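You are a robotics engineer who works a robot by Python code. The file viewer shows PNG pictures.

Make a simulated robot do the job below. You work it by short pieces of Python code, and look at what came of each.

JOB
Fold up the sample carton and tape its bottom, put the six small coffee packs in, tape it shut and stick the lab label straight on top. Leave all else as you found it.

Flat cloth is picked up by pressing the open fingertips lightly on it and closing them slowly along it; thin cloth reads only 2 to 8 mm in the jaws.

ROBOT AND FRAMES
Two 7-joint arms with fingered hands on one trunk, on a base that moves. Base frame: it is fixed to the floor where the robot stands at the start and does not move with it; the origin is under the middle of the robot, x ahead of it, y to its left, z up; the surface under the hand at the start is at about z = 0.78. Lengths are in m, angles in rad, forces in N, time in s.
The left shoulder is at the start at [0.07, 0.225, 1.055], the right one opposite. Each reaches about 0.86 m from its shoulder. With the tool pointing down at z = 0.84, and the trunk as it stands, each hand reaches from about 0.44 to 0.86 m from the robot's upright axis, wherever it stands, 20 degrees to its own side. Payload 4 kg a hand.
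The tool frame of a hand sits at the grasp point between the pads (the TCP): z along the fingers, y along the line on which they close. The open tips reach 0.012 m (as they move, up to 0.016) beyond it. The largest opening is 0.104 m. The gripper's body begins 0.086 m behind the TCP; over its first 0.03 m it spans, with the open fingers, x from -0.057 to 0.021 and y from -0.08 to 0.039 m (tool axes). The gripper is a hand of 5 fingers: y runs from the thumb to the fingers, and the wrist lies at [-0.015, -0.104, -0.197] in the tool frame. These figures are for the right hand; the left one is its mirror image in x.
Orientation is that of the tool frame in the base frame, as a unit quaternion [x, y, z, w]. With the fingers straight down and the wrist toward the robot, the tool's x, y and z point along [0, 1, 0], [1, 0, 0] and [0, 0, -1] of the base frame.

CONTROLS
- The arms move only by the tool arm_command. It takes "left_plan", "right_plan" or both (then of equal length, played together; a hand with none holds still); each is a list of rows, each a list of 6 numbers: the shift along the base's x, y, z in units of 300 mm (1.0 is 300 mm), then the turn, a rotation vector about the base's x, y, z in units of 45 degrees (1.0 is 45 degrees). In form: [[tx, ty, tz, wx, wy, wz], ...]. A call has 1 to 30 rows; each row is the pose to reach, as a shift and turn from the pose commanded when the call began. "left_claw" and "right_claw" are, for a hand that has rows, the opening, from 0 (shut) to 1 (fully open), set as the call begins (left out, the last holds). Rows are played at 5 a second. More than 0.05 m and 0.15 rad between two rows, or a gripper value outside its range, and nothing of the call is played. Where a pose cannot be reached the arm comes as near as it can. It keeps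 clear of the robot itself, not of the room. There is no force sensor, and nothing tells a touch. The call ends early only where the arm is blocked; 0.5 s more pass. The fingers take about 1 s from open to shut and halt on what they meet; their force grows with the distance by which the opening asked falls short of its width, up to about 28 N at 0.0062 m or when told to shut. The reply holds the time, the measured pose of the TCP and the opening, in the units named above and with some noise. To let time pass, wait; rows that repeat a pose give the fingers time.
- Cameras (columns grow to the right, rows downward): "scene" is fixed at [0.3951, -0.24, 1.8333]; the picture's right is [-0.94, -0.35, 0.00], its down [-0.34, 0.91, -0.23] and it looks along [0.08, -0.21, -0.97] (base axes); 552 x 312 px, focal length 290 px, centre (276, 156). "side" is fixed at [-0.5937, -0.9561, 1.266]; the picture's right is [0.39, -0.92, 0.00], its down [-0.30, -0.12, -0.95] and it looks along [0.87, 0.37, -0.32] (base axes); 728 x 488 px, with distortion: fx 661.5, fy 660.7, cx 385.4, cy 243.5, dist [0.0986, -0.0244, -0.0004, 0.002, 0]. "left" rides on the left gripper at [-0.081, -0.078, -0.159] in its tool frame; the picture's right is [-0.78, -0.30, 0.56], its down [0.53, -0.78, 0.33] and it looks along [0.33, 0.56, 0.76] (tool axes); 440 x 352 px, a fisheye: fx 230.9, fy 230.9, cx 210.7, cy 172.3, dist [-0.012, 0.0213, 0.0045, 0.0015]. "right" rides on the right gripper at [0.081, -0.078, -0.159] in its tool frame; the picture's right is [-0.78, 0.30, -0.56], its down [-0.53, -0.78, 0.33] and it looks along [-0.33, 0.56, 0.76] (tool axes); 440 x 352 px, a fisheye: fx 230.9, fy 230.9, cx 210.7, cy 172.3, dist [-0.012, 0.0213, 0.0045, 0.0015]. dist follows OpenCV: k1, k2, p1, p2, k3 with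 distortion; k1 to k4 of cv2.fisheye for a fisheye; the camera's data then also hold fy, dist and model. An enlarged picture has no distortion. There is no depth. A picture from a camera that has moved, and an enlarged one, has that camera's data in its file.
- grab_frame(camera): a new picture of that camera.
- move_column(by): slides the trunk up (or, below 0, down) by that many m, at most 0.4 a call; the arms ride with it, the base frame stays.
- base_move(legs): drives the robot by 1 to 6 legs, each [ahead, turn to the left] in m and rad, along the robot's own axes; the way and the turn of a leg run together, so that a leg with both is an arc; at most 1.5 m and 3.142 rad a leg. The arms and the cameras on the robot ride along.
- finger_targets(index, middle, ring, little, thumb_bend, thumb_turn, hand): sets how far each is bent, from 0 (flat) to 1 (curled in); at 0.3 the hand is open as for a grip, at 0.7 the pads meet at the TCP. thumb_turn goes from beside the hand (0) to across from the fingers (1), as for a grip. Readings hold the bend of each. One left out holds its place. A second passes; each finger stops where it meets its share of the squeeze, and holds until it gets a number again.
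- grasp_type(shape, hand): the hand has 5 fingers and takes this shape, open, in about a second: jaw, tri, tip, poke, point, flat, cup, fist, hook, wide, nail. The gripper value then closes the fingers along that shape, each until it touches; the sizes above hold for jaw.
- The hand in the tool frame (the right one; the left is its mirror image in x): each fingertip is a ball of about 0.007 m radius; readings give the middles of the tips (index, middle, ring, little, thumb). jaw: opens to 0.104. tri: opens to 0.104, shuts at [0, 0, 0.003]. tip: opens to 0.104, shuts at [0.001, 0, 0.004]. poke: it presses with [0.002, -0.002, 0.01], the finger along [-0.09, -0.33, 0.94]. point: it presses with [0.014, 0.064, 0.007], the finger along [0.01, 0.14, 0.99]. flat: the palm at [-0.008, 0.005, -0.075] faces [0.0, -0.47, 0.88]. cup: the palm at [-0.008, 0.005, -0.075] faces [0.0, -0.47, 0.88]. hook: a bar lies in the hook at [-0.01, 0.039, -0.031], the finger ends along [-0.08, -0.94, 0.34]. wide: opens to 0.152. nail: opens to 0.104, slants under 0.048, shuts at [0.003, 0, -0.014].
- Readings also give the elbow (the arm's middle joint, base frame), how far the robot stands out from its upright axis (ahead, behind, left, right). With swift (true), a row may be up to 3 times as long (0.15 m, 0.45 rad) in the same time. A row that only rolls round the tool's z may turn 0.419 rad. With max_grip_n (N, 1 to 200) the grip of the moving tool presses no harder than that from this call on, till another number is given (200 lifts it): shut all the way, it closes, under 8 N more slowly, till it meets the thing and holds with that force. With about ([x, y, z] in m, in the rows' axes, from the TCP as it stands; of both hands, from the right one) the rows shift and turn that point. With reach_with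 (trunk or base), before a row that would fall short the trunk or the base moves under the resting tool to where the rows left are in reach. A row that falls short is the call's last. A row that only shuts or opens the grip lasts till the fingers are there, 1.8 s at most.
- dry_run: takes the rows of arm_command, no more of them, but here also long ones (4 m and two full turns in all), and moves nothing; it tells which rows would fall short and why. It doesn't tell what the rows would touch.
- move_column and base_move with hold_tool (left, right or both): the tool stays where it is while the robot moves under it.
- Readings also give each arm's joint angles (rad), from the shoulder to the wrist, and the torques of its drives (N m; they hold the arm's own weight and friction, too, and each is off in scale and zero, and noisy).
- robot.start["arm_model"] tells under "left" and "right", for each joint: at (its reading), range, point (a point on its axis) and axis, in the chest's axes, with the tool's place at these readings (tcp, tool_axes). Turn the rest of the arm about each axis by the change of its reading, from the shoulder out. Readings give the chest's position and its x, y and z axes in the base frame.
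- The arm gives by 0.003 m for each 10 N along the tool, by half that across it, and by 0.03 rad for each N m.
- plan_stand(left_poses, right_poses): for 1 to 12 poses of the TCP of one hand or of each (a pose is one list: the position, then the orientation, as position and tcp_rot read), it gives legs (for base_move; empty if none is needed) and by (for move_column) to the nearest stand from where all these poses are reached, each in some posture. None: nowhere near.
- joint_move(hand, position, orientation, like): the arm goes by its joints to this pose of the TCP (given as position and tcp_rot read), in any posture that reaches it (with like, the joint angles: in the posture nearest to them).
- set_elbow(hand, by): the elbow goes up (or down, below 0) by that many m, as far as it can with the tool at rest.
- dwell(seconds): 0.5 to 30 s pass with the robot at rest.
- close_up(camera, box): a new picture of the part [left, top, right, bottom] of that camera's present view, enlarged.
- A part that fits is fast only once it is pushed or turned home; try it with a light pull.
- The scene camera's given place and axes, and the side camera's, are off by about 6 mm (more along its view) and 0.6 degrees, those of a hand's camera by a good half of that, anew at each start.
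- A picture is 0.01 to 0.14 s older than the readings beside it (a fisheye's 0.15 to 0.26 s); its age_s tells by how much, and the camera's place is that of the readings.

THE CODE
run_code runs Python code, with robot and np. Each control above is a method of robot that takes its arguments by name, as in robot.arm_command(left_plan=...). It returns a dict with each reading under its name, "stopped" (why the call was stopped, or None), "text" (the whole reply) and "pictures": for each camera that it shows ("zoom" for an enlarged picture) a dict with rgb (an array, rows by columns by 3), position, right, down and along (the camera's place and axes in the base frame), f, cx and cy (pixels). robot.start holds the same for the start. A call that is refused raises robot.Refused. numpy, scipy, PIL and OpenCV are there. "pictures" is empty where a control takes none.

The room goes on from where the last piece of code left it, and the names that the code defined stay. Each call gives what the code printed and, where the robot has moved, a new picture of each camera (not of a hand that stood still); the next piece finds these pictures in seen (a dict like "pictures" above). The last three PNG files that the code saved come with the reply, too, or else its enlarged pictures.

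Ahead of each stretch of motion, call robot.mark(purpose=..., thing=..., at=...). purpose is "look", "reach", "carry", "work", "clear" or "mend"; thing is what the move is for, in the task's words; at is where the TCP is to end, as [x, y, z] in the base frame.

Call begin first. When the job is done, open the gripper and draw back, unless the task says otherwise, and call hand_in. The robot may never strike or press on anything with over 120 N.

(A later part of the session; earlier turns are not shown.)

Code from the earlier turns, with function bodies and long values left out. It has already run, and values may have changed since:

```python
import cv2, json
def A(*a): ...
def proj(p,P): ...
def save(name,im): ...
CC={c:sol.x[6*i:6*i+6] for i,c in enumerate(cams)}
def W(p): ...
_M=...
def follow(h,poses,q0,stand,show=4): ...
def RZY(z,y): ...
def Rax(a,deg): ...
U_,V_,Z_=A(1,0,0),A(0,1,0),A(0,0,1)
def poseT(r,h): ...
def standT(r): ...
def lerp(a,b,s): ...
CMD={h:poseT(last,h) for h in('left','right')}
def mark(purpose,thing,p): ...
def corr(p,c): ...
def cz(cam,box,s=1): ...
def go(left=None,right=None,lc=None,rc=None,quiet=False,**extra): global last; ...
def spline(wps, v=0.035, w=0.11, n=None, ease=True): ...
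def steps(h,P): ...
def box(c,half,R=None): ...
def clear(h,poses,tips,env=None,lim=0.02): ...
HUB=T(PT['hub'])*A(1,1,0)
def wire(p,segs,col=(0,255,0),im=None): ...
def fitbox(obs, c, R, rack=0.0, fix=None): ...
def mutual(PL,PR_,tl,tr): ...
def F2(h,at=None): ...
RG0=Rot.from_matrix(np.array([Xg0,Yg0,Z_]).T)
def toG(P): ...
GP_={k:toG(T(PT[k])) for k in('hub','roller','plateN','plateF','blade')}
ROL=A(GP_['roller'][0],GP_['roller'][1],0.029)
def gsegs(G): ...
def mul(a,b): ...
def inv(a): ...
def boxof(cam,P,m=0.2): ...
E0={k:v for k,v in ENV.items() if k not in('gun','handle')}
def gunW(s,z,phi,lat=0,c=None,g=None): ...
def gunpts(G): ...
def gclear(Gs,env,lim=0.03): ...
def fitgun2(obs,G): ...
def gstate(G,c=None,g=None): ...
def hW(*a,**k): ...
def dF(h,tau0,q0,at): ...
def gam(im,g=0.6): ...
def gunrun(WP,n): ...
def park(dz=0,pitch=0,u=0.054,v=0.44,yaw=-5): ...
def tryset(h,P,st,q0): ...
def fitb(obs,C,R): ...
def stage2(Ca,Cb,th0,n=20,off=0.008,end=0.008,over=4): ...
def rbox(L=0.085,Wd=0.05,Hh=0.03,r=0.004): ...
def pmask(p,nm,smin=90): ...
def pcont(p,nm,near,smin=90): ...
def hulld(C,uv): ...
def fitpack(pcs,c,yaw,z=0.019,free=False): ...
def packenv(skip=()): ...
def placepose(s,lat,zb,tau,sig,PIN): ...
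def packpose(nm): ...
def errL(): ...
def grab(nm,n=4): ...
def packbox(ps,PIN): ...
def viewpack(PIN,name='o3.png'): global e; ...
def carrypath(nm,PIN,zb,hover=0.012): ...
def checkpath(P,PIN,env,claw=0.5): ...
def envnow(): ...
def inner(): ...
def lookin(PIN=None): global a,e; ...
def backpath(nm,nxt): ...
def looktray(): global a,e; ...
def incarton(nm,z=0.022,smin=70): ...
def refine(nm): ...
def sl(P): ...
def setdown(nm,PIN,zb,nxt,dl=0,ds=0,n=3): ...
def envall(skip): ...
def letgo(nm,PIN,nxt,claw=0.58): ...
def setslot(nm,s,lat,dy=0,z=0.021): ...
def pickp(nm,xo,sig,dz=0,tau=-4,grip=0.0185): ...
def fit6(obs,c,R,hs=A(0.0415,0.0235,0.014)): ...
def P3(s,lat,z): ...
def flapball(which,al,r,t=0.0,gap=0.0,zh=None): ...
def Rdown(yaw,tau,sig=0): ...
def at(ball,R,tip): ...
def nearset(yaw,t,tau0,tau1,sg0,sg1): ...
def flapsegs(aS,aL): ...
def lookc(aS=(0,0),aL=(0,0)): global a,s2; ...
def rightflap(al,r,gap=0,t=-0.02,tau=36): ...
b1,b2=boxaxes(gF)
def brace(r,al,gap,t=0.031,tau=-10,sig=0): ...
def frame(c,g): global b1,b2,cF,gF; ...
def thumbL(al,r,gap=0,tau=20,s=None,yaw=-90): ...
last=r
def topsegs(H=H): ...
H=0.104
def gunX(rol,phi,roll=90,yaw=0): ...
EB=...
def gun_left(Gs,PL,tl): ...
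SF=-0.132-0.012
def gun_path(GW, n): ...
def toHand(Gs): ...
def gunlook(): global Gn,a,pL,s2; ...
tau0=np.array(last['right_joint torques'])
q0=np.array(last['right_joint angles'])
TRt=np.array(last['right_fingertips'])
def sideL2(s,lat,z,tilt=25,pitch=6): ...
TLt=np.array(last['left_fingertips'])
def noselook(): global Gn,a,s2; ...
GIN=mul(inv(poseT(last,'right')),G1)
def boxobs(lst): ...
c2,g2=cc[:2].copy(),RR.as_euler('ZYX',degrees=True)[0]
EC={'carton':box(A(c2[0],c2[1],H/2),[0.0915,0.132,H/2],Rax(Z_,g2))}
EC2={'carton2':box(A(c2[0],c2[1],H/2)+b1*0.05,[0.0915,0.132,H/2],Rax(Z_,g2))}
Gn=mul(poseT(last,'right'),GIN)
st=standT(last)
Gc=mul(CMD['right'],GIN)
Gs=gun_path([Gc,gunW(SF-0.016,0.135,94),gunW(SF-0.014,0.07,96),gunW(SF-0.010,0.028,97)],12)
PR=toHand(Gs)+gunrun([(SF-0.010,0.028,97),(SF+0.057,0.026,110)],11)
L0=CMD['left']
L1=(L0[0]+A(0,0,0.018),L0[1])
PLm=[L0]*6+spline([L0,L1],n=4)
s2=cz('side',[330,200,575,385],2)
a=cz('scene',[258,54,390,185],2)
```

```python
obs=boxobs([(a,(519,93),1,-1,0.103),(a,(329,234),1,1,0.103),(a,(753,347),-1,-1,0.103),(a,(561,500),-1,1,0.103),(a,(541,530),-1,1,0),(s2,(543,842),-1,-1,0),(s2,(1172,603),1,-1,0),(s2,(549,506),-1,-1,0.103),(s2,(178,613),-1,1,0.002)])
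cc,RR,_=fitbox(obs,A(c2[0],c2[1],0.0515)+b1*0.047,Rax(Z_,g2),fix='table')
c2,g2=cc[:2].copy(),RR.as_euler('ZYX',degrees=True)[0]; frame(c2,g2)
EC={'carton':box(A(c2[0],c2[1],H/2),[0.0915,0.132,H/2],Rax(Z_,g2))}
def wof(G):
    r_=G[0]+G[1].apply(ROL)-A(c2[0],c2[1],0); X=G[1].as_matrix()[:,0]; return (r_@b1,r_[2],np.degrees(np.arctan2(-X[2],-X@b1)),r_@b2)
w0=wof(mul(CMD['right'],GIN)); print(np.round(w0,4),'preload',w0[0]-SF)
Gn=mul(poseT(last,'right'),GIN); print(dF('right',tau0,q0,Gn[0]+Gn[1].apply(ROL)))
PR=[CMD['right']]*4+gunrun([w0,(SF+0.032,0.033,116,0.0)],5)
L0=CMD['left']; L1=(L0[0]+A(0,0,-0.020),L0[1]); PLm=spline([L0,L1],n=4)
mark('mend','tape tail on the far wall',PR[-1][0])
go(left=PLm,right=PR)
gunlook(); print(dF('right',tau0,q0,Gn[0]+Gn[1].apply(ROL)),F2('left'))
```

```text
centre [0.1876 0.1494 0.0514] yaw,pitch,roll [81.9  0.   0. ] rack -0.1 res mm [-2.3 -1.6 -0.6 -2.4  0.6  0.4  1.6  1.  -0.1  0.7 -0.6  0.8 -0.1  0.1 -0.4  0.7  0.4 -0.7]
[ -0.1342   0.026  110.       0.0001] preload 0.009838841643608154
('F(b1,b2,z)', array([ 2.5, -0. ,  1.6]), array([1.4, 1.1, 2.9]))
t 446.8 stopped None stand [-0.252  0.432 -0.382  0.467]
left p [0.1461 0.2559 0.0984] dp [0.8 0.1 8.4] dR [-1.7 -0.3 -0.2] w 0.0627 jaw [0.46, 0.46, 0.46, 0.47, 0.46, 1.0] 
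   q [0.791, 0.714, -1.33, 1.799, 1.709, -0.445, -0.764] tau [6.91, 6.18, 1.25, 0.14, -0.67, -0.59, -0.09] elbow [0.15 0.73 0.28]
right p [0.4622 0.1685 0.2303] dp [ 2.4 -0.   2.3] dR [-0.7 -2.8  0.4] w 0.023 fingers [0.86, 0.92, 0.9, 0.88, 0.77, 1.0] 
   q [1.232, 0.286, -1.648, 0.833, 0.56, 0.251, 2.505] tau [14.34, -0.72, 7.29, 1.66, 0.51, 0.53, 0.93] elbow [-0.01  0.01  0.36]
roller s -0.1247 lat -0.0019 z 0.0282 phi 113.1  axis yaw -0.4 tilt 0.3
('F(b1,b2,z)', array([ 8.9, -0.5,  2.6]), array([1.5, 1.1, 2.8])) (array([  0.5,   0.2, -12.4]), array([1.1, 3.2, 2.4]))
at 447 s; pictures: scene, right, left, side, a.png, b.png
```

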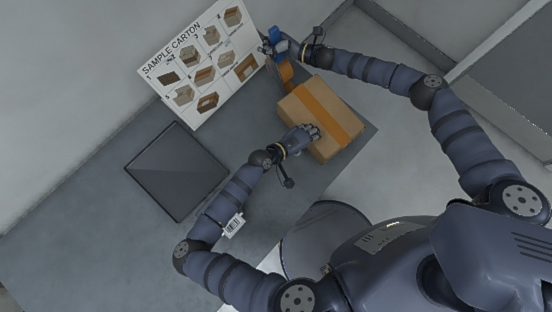

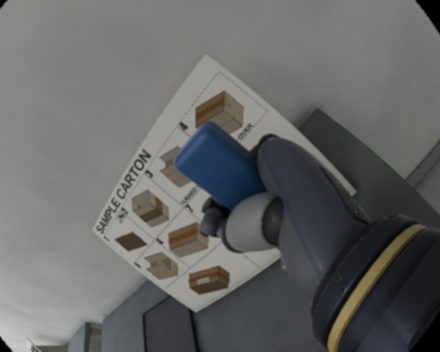

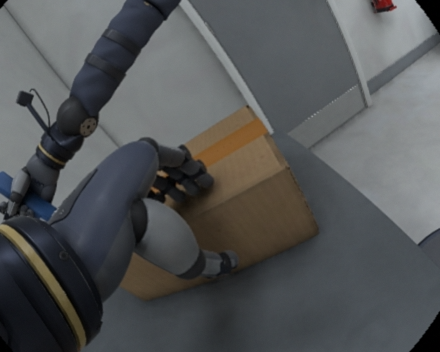

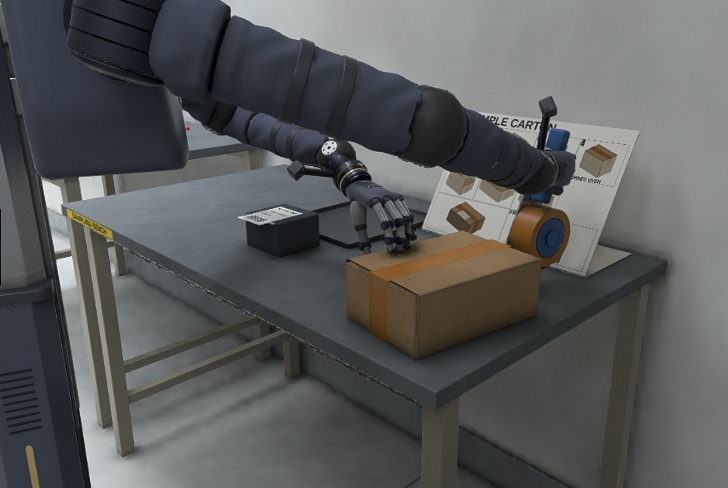

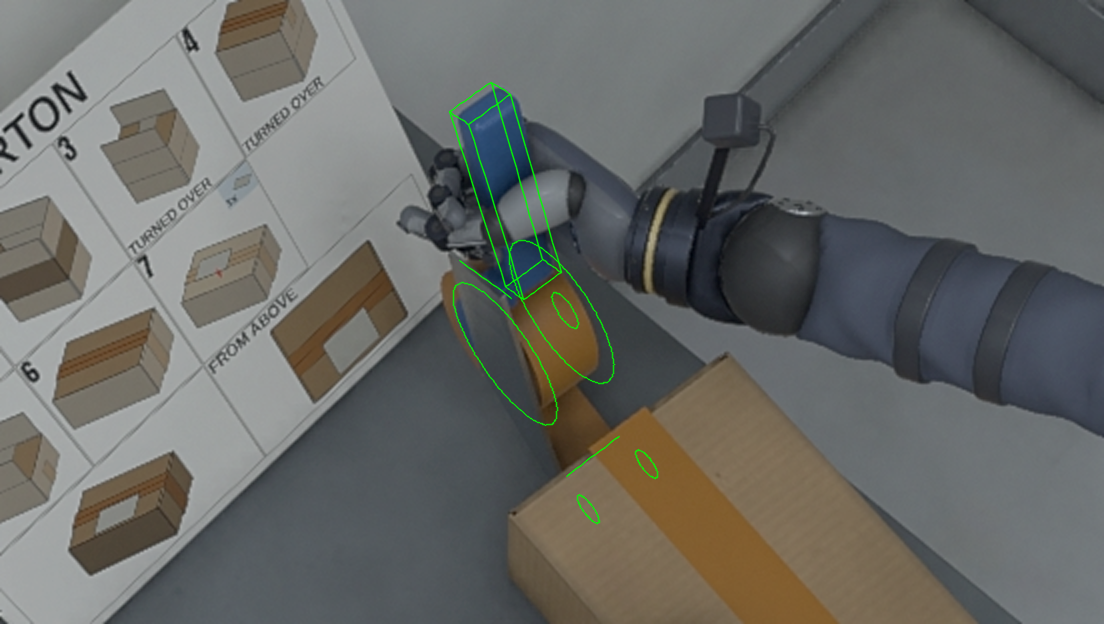

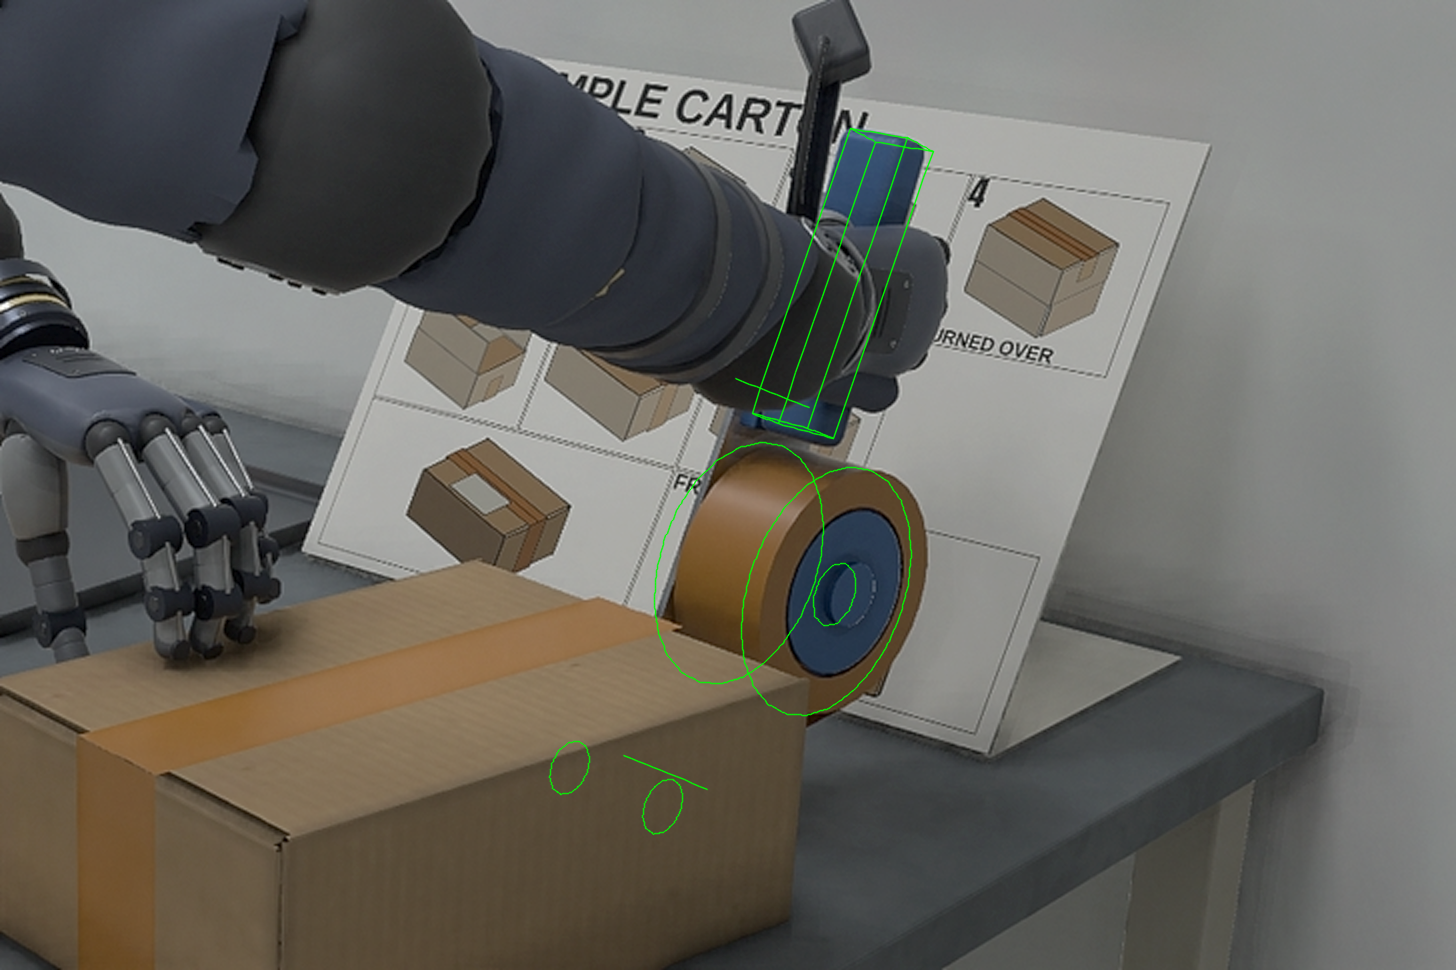

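```python
PA=gunrun([(SF+0.032,0.033,116),(SF+0.032,0.112,116)],16)+gunrun([(SF+0.032,0.112,116),(SF+0.027,0.120,115),(SF+0.030,0.120,113),(SF+0.052,0.114,108)],9)
print(steps('right',PA)); q,w_,out=follow('right',PA,last['right_joint angles'],standT(last),show=8)
mark('mend','tape tail on the far wall',PA[-1][0])
go(right=PA)
gunlook(); print(dF('right',tau0,q0,Gn[0]+Gn[1].apply(ROL)))
p=cz('side',[480,228,530,262],1); save('c.png',gam(p['rgb'],0.7))
```

```text
(np.float64(0.0093), 0.027)
right 0 err 0.0000 [ 1.28  0.3  -1.73  0.87  0.66  0.22  2.52] mrg 0.49 elbow [-0.02  0.01  0.37] wrist [0.27 0.05 0.26]
right 8 err 0.0000 [ 1.43  0.33 -1.89  0.98  1.    0.2   2.33] mrg 0.67 elbow [-0.01 -0.    0.41] wrist [0.27 0.05 0.3 ]
right 16 err 0.0000 [ 1.52  0.35 -1.95  1.04  1.12  0.18  2.29] mrg 0.62 elbow [-0.01 -0.01  0.44] wrist [0.27 0.05 0.34]
right 24 err 0.0000 [ 1.13  0.52 -1.27  1.34  1.11 -0.08  1.71] mrg 0.92 elbow [-0.07 -0.04  0.35] wrist [0.22 0.06 0.33]
t 452.3 stopped None stand [-0.253  0.432 -0.382  0.466]
left p [0.1438 0.2555 0.0982] dp [-1.5 -0.4  8.2] dR [-1.9 -0.4 -0.3] w 0.0627 jaw [0.46, 0.46, 0.46, 0.47, 0.46, 1.0] 
   q [0.791, 0.712, -1.332, 1.798, 1.707, -0.447, -0.764] tau [8.1, 6.87, 2.28, -0.4, -0.66, -0.52, -0.09] elbow [0.15 0.73 0.29]
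right p [0.415  0.1769 0.3392] dp [ 3.3  1.5 10.6] dR [-1.9 -2.9  1.3] w 0.0329 fingers [0.91, 0.92, 0.9, 0.88, 0.77, 1.0] 
   q [1.204, 0.518, -1.37, 1.316, 0.457, 0.007, 2.395] tau [5.95, 2.85, -1.21, 2.8, 0.71, -0.64, 1.02] elbow [-0.07 -0.04  0.36]
roller s -0.1084 lat -0.0062 z 0.1195 phi 104.8  axis yaw -1.2 tilt 1.5
('F(b1,b2,z)', array([ 11.4,   1.7, -16.1]), array([1.5, 1. , 2.7]))
at 452 s; pictures: scene, right, side, a.png, b.png, c.png
```

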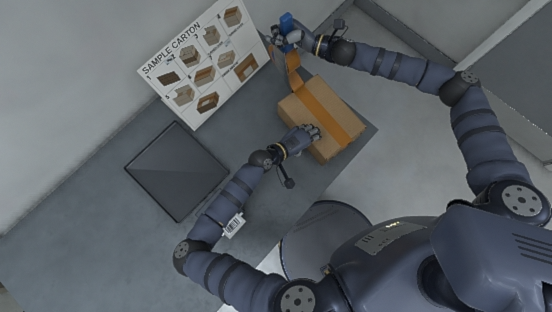

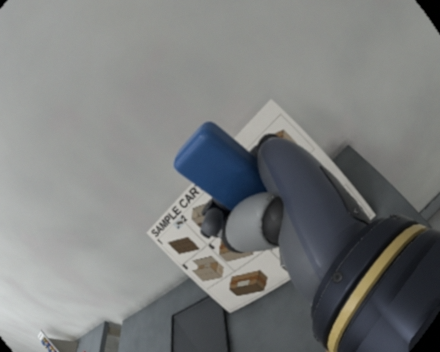

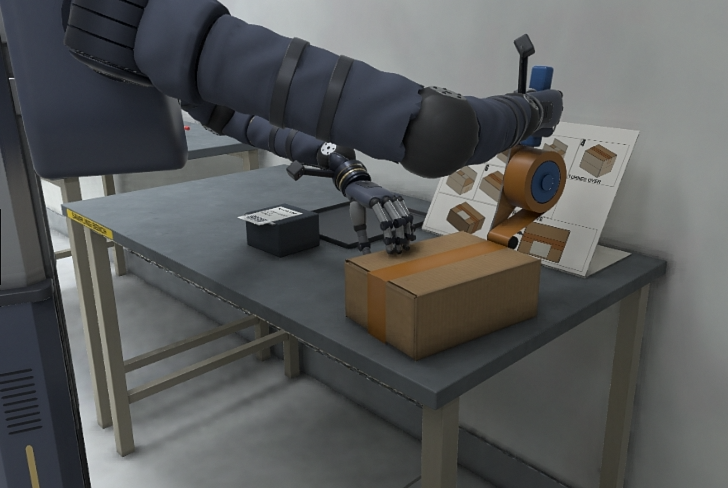

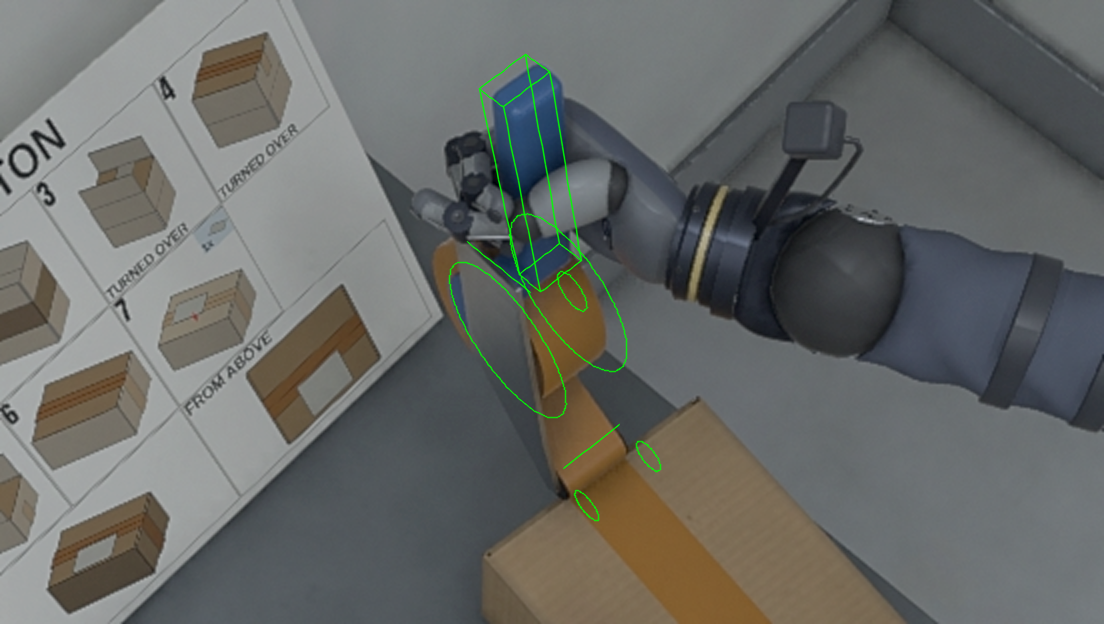

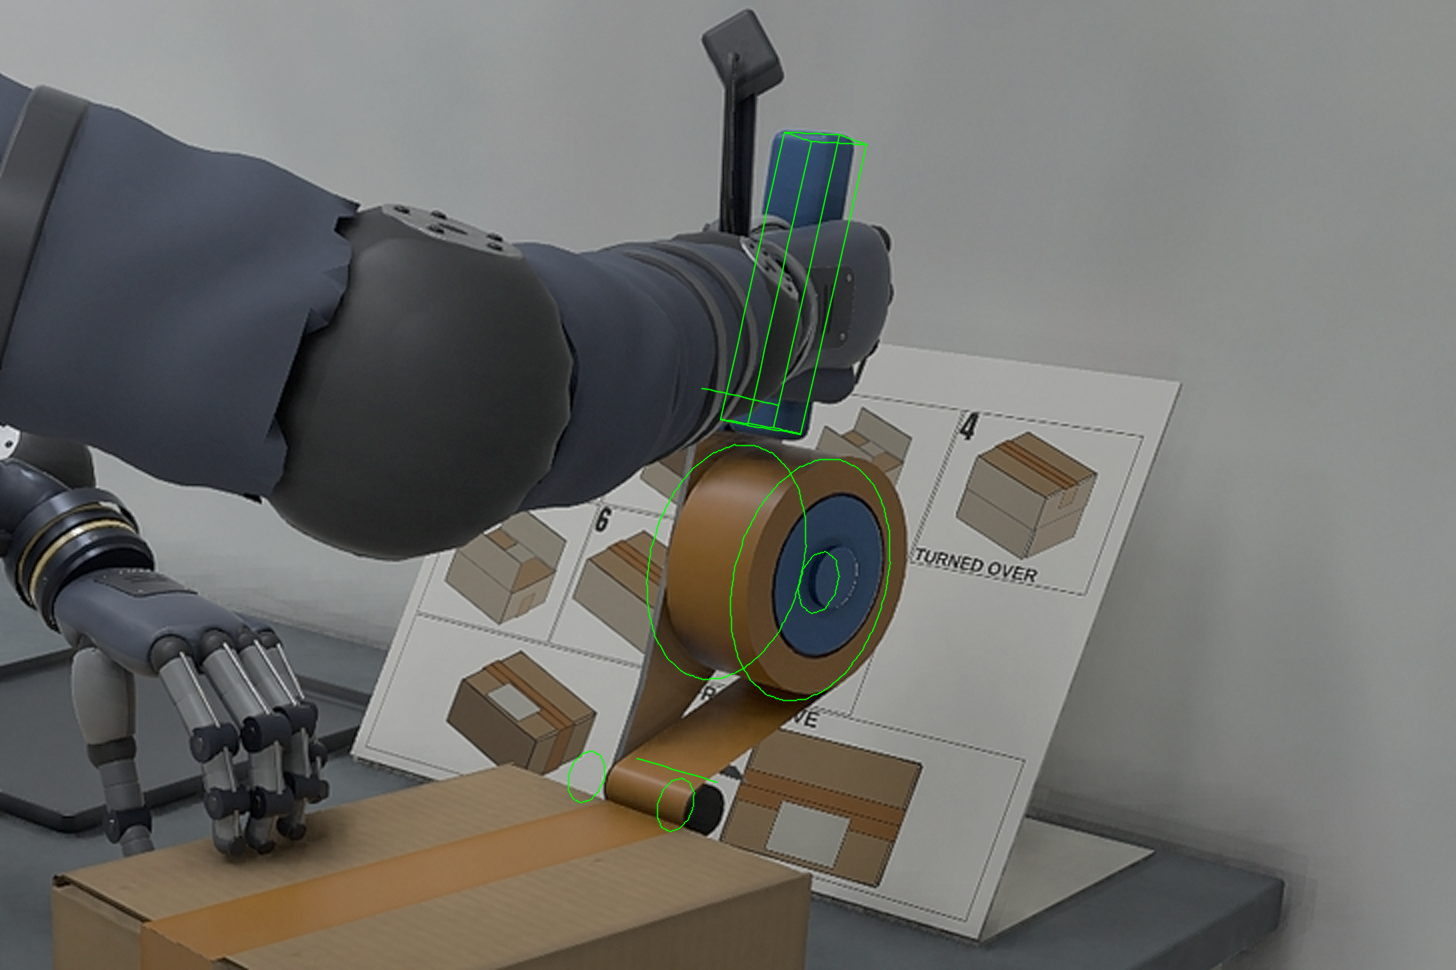

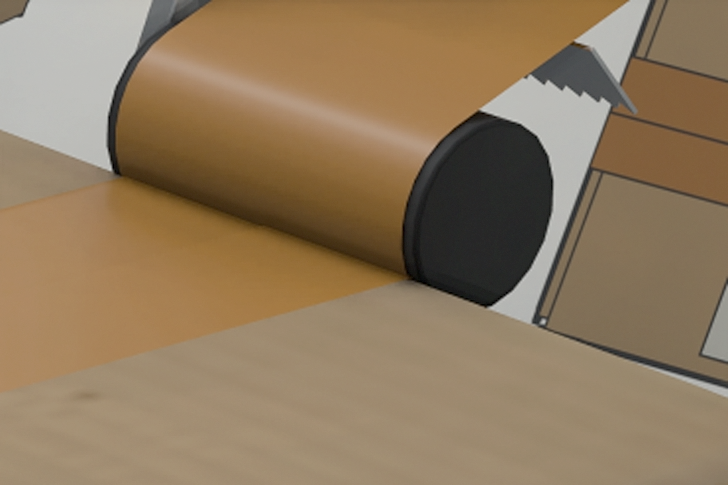

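```python
PA=gunrun([(SF+0.052,0.114,108,0),(SF+0.046,0.134,107,0),(SF+0.065,0.150,100,0),(-0.02,0.165,78,-0.01),(0.04,0.17,58,-0.02)],18); print(steps('right',PA))
GA=[mul(p,GIN) for p in PA]; PL=[poseT(last,'left')]; gun_left(GA,PL,TLt); mutual(PL,PA,TLt,TRt); gclear(GA[3:],{**E0,**EC,**EB})
mark('work','cut the tape',PA[-1][0])
go(right=PA)
gunlook()
Pc=P3(0.134,0.024,0.106); uvs=proj(corr(robot.grab_frame(camera='scene')['pictures']['scene'],CC['scene']),W(Pc))[0]
ims=[cz('scene',[int(uvs[0])-8,int(uvs[1])-5,int(uvs[0])+8,int(uvs[1])+7],1)['rgb'].astype(float) for _ in range(3)]
i1=gam(np.mean(ims,0).astype(np.uint8),0.6); i2=gam(cz('side',[495,236,525,256],1)['rgb'],0.7)
save('c.png',np.vstack([cv2.resize(i1,(728,411)),i2]))
```

```text
(np.float64(0.0278), 0.068)
gun to left hand (0.049, 14, 'f1')
hand to hand (0.186, 8)
gun clearance {'carton': (0.0246, 0)}
t 456.8 stopped None stand [-0.254  0.431 -0.382  0.465]
left p [0.1443 0.255  0.0991] dp [-1.  -0.8  9.1] dR [-1.5 -0.4 -0.4] w 0.0624 jaw [0.46, 0.46, 0.46, 0.47, 0.46, 1.0] 
   q [0.792, 0.714, -1.332, 1.801, 1.707, -0.449, -0.761] tau [8.11, 6.98, 2.37, -0.89, -0.88, -0.38, -0.07] elbow [0.15 0.73 0.29]
right p [0.0686 0.2062 0.4031] dp [-2.3  2.4 -1.5] dR [-0.2  0.2  0. ] w 0.0339 fingers [0.91, 0.92, 0.9, 0.88, 0.77, 1.0] 
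   q [-0.148, 0.607, -0.246, 2.279, -0.106, 0.426, 1.967] tau [4.91, 6.87, 5.27, 7.85, 0.35, 0.96, -0.19] elbow [-0.36  0.03  0.19]
roller s 0.0432 lat -0.0188 z 0.1685 phi 58.2  axis yaw -0.0 tilt 0.2
at 457 s; pictures: scene, right, side, a.png, b.png, c.png
```

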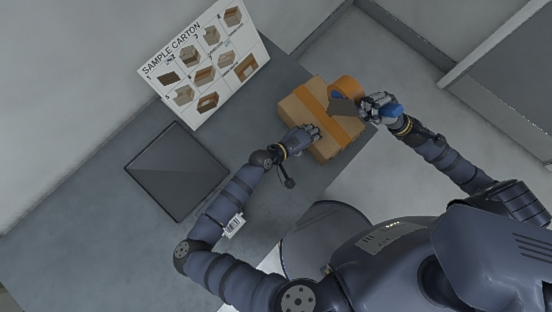

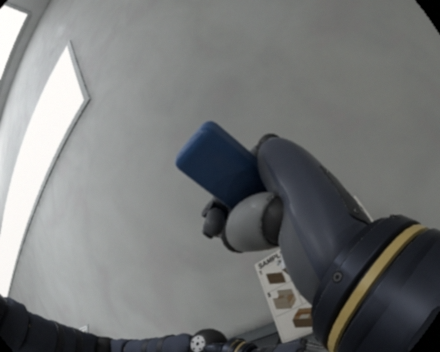

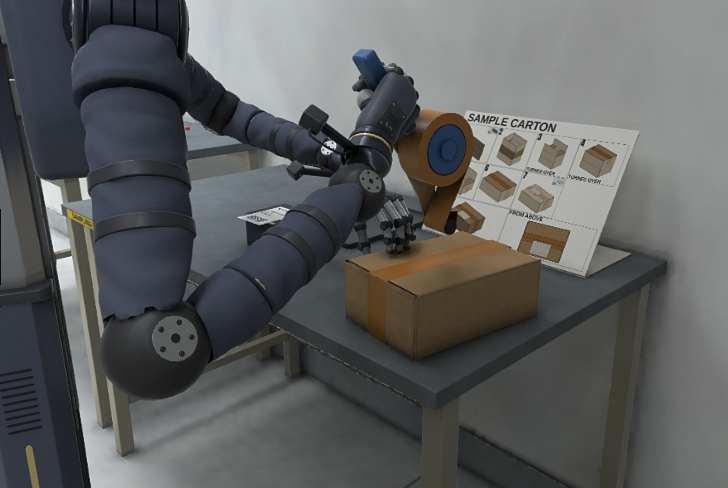

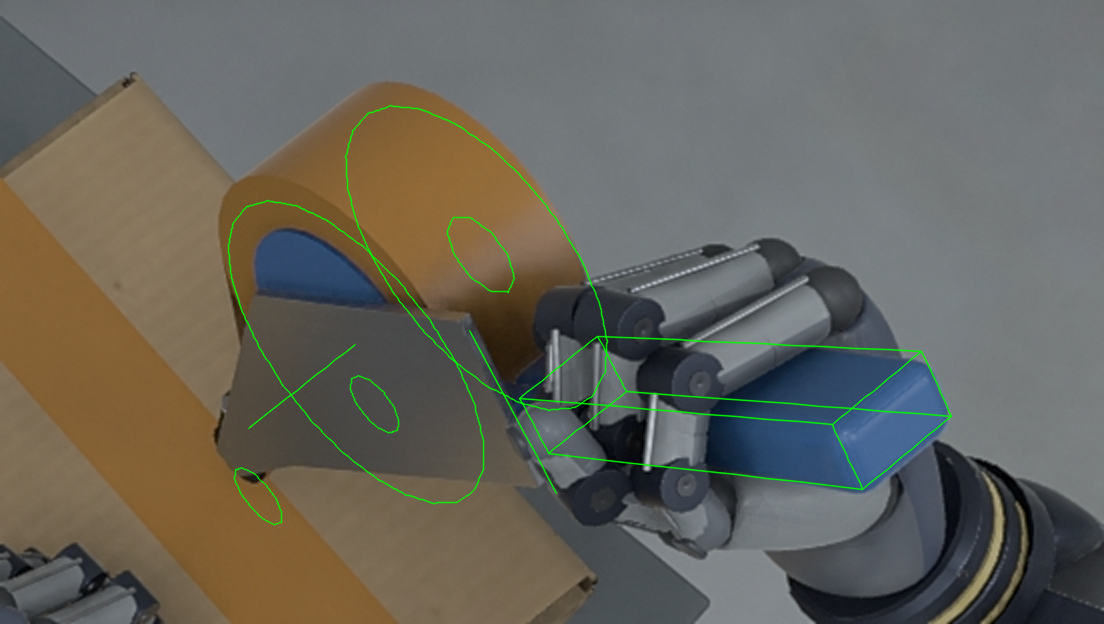

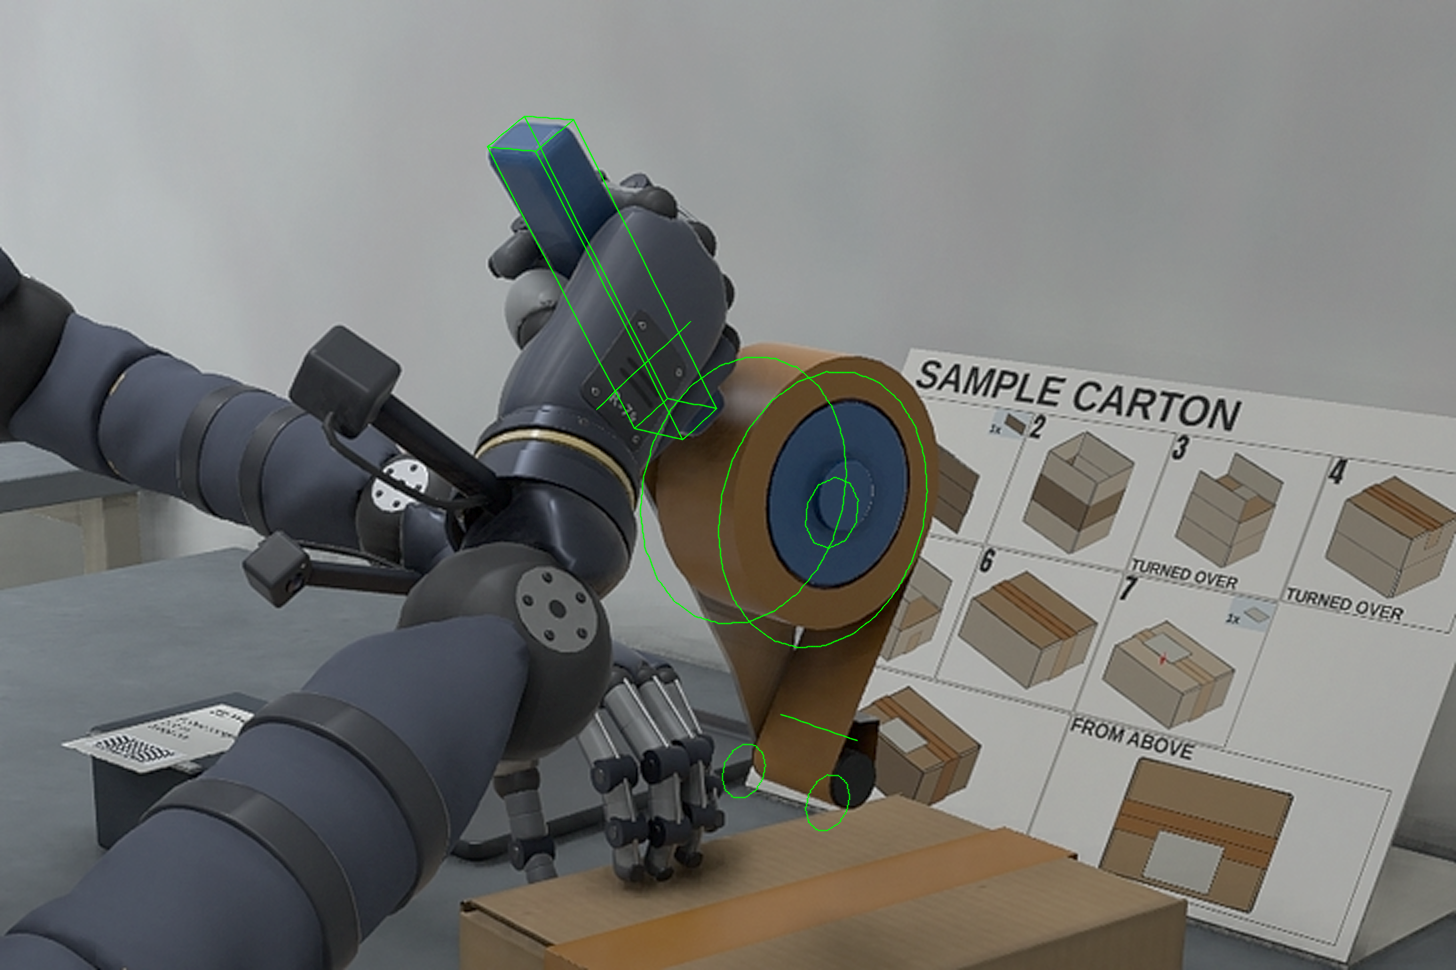

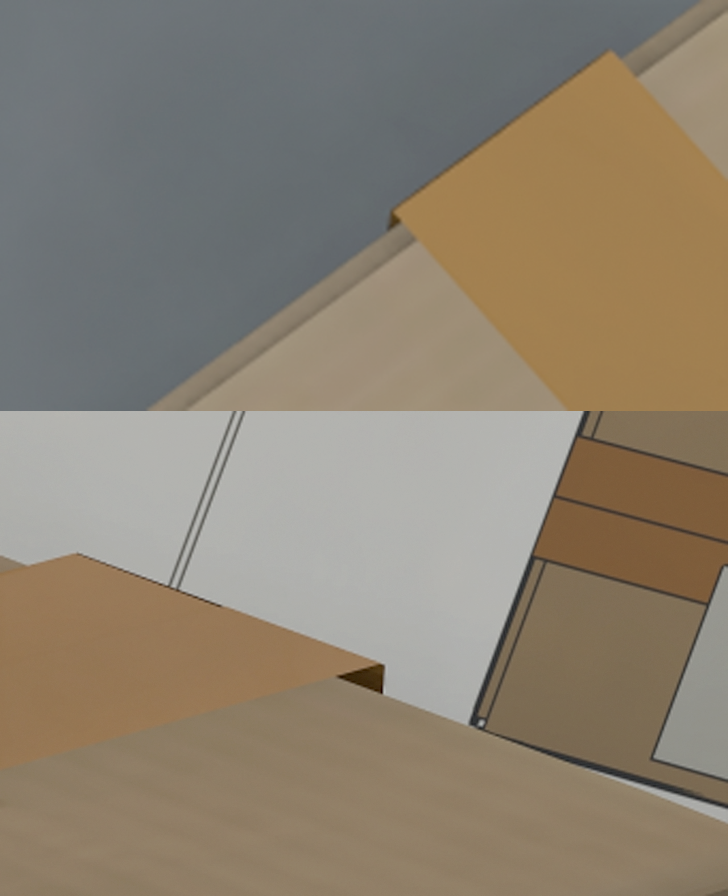

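```python
obs=[(s2,(848,492),GP_['hub']),(s2,(853,779),GP_['roller']),(s2,(533,138),A(-0.188,-0.027,0.028)),(a,(467,317),GP_['plateF']),(a,(538,487),GP_['plateN']),(a,(889,424),A(-0.188,-0.027,0.028)),(a,(241,454),A(0.1053,-0.0597,0.001))]
G1=fitgun2(obs,Gn); gstate(G1)
save('a.png',wire(a,gsegs(G1),im=gam(a['rgb'],0.8)))
GIN=mul(inv(poseT(last,'right')),G1); print(GIN[0],GIN[1].as_matrix().round(3))
s3=cz('side',[430,105,645,280],2); save('b.png',gam(s3['rgb'],0.9))
s4=cz('side',[230,195,330,262],2); save('c.png',gam(s4['rgb'],0.9))
print(E0); print(HUB,RG0.as_matrix().round(3))
```

```text
shift mm [2.4 0.1 1.3] rot deg [-1.2 -3.1  0.3] res mm [-0.4  0.6  1.8  0.7 -2.1 -1.  -0.9 -0.3  2.4 -2.7  0.3  0.4 -1.   0.8]
roller s 0.0291 lat -0.0204 z 0.1754 phi 55.0  axis yaw -0.3 tilt 0.9
[-0.1366  0.001  -0.0321] [[-0.99  -0.141  0.015]
 [-0.123  0.907  0.402]
 [-0.07   0.396 -0.915]]
{'table': (array([ 0.357,  0.647, -0.022]), array([0.357, 0.645, 0.02 ]), Rotation.from_matrix(array([[1., 0., 0.],
                            [0., 1., 0.],
                            [0., 0., 1.]]))), 'disp': (array([0.215, 0.632, 0.036]), array([0.063, 0.06 , 0.037]), Rotation.from_matrix(array([[1., 0., 0.],
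                            [0., 1., 0.],
                            [0., 0., 1.]]))), 'label': (array([0.185, 0.63 , 0.074]), array([0.058, 0.04 , 0.001]), Rotation.from_matrix(array([[1., 0., 0.],
                            [0., 1., 0.],
                            [0., 0., 1.]]))), 'card': (array([0.587, 0.277, 0.133]), array([0.003, 0.211, 0.151]), Rotation.from_matrix(array([[ 0.866,  0.   ,  0.5  ],
                            [ 0.   ,  1.   ,  0.   ],
                            [-0.5  ,  0.   ,  0.866]]))), 'tray': (array([0.447, 0.635, 0.004]), array([0.15 , 0.132, 0.006]), Rotation.from_matrix(array([[1., 0., 0.],
                            [0., 1., 0.],
                            [0., 0., 1.]])))}
[0.4189 0.2195 0.    ] [[ 0.156  0.988  0.   ]
 [-0.988  0.156  0.   ]
 [ 0.    -0.     1.   ]]
at 457 s; pictures: a.png, b.png, c.png
```

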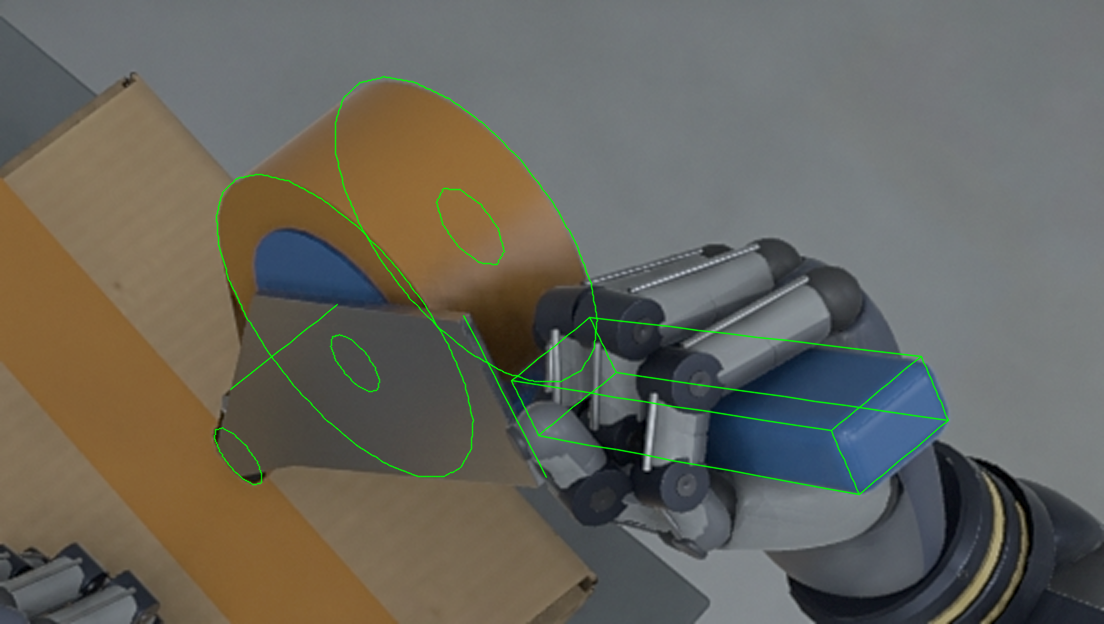

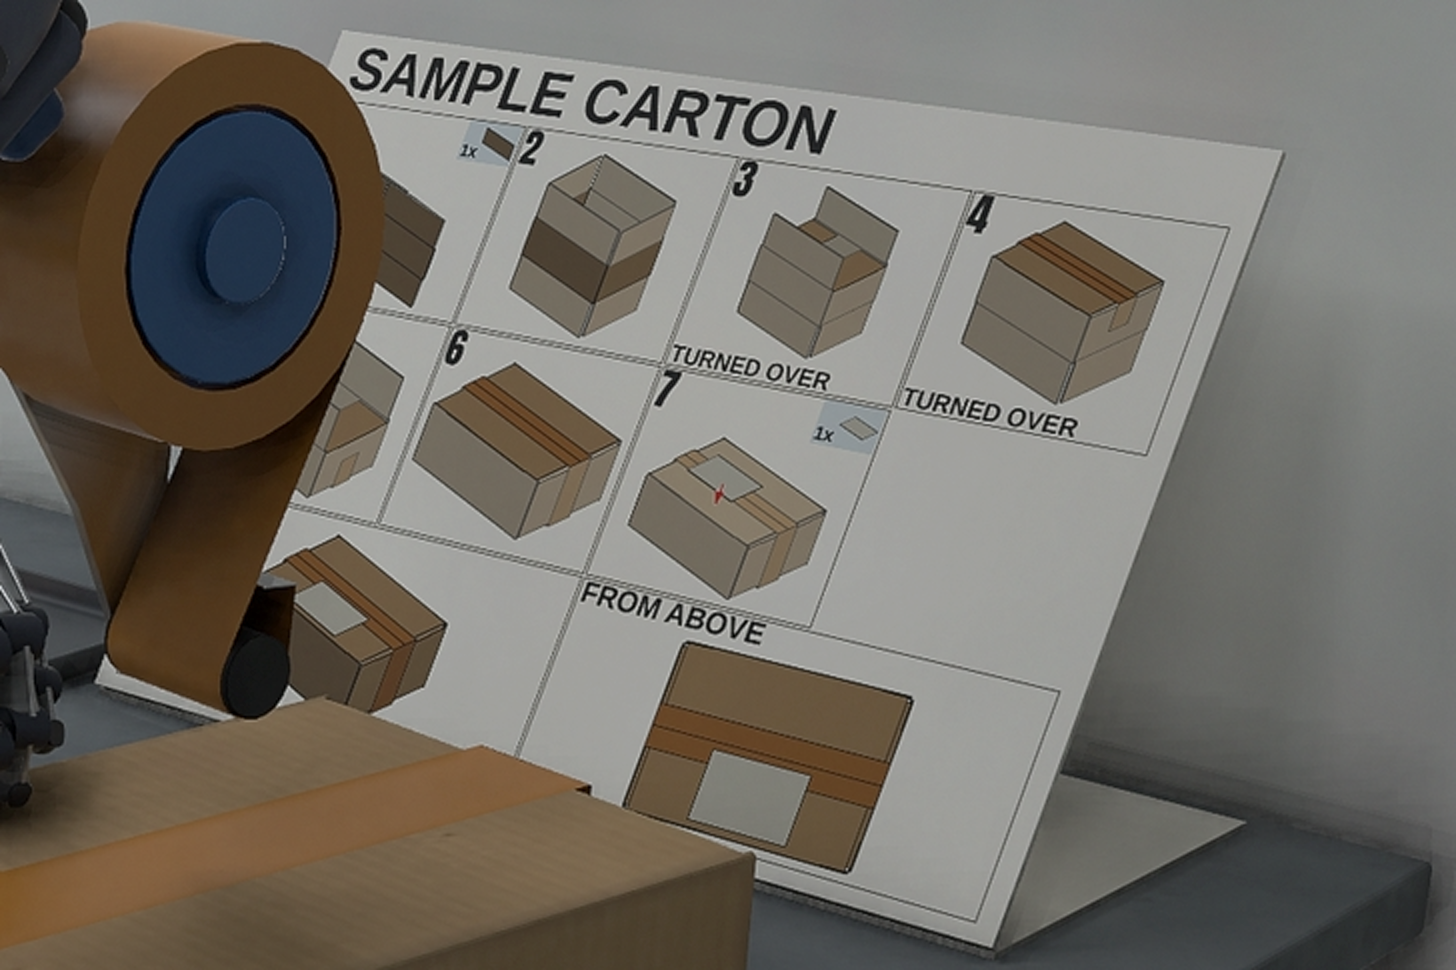

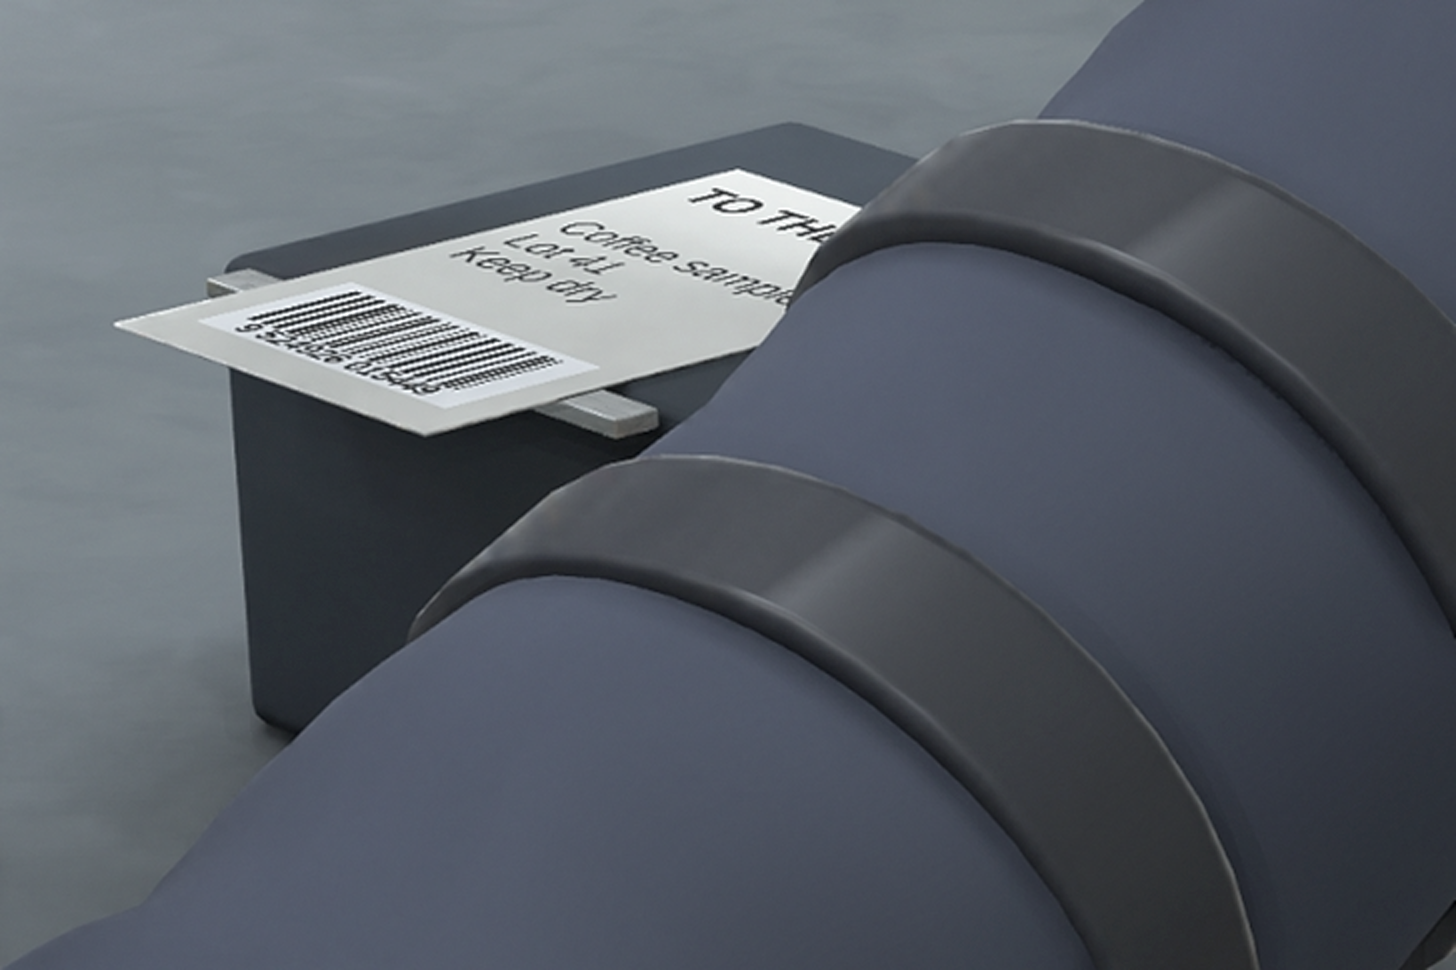

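```python
st=standT(last)
def pinchL(P,yaw,th,roll=0):
    f=Rax(Z_,yaw).apply(U_); t=np.radians(th); R=RZY(np.cos(t)*f-np.sin(t)*Z_,np.sin(t)*f+np.cos(t)*Z_)*Rax(Z_,roll); return (np.array(P,float),R)
Pp=pinchL((0.133,0.629,0.0745),0,15); Pd=pinchL(P3(-0.042,0.048,0.142),g2-90,20)
Lready=pinchL((0.07,0.66,0.17),0,25)
PLa=spline([CMD['left'],(CMD['left'][0]+A(0,0.02,0.05),CMD['left'][1]),(A(0.13,0.48,0.20),lerp(CMD['left'],Lready,0.55)[1]),Lready],n=24)
PLb=spline([Lready,pinchL((0.09,0.629,0.085),0,17),Pp],n=8); PLc=spline([Pp,pinchL((0.11,0.62,0.13),0,18),pinchL((0.13,0.4,0.17),-5,20),Pd],n=16)
q,w_,out=follow('left',PLa+PLb+PLc,last['left_joint angles'],st,show=4)
print(_M['left']['rg'].round(2))
def rollgrip(ang=90,tilt=0,z=0.028,x=-0.004):
    y=Rax(Z_,ang).apply(U_); t=np.radians(tilt); R=RZY(-Z_*np.cos(t)+y*np.sin(t),y*np.cos(t)+Z_*np.sin(t)); return (A(0,0,z)-R.apply([x,0,0]),R)
Ghome=(HUB,RG0)
for ang,tl in((90,0),(75,0),(90,8),(75,8)):
    print(ang,tl,tryset('right',[mul(Ghome,rollgrip(ang,tl))],st,[1.0,0.2,-1,0.6,0.5,0.4,1]),tryset('right',[mul(park(u=0.052,v=0.42),rollgrip(ang,tl))],st,[0.225, 0.417, -1.234, 1.749, -1.698, 0.974, 1.686]))
```

```text
left 0 err 0.0000 [ 0.82  0.74 -1.33  1.84  1.65 -0.48 -0.67] mrg 0.68 elbow [0.15 0.73 0.29] wrist [0.2  0.43 0.24]
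left 4 err 0.0000 [ 0.77  0.93 -1.26  2.11  1.23 -0.39 -0.21] mrg 0.40 elbow [0.13 0.79 0.32] wrist [0.17 0.49 0.28]
left 8 err 0.0000 [ 0.05  1.08 -0.67  2.42  0.32 -0.39  0.45] mrg 0.09 elbow [0.02 0.87 0.3 ] wrist [0.09 0.57 0.29]
left 12 err 0.0181 [-0.83  0.9  -0.09  2.49 -1.08 -0.26  1.49] mrg 0.02 elbow [-0.14  0.9   0.31] wrist [0.01 0.64 0.25]
left 16 err 0.0008 [-1.1  -0.07  0.28  2.49 -0.87  0.37  0.96] mrg 0.02 elbow [-0.38  0.7   0.3 ] wrist [-0.08  0.66  0.23]
left 20 err 0.0072 [-1.13 -0.37  0.4   2.34 -0.43  0.65  0.56] mrg 0.02 elbow [-0.4   0.61  0.32] wrist [-0.13  0.67  0.18]
left 24 err 0.0019 [-1.13 -0.36  0.35  2.17 -0.06  0.8   0.24] mrg 0.02 elbow [-0.4   0.61  0.32] wrist [-0.15  0.67  0.14]
left 28 err 0.0000 [-0.94 -0.17  0.2   1.83  0.16  1.03 -0.06] mrg 0.21 elbow [-0.36  0.66  0.26] wrist [-0.13  0.64  0.05]
left 32 err 0.0000 [-0.89 -0.05  0.14  1.86  0.32  0.98 -0.2 ] mrg 0.26 elbow [-0.34  0.69  0.24] wrist [-0.1   0.64  0.05]
left 36 err 0.0000 [-0.99 -0.04 -0.04  2.11  0.41  0.84 -0.44] mrg 0.16 elbow [-0.36  0.7   0.27] wrist [-0.11  0.59  0.12]
left 40 err 0.0001 [-0.74 -0.14 -0.43  2.04  0.52  0.77 -0.95] mrg 0.26 elbow [-0.32  0.64  0.21] wrist [-0.09  0.44  0.14]
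left 44 err 0.0001 [-0.39 -0.21 -0.68  1.7   0.76  0.93 -1.28] mrg 0.19 elbow [-0.23  0.58  0.16] wrist [-0.07  0.31  0.13]
left 47 err 0.0001 [-0.14 -0.24 -0.82  1.43  0.94  1.11 -1.35] mrg 0.16 elbow [-0.17  0.54  0.15] wrist [-0.06  0.25  0.11]
[[-1.15  2.97]
 [-0.4   2.57]
 [-2.57  2.57]
 [ 0.03  2.51]
 [-2.86  2.86]
 [-2.01  2.01]
 [-3.    3.  ]]
90 0 (np.float64(0.0), np.float64(0.22), array([ 1.1995, -0.1798, -1.7964,  0.3528,  1.5464, -0.5303,  0.0592])) (np.float64(0.0), np.float64(0.48), array([ 0.4913,  0.2372, -1.2088,  1.8305, -2.2266,  1.2283,  2.525 ]))
75 0 (np.float64(0.0), np.float64(0.22), array([ 1.1269, -0.1848, -1.4661,  0.4225,  0.8617, -0.6687,  0.5777])) (np.float64(0.0), np.float64(0.3), array([ 0.3052,  0.2093, -1.0828,  1.9112, -2.4901,  1.2649,  2.7038]))
90 8 (np.float64(0.0), np.float64(0.37), array([ 1.2037, -0.0319, -1.8377,  0.6459,  1.1582, -0.3777,  0.4961])) (np.float64(0.0), np.float64(0.6), array([ 0.4593,  0.2996, -1.1755,  1.8251, -2.0974,  1.0985,  2.4038]))
75 8 (np.float64(0.0), np.float64(0.32), array([ 0.9893, -0.0775, -1.2329,  0.6806,  0.4   , -0.679 ,  0.7521])) (np.float64(0.0), np.float64(0.4), array([ 0.2539,  0.2744, -1.0383,  1.9242, -2.3912,  1.1114,  2.6017]))
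at 457 s; pictures: none, as the robot has not moved
```

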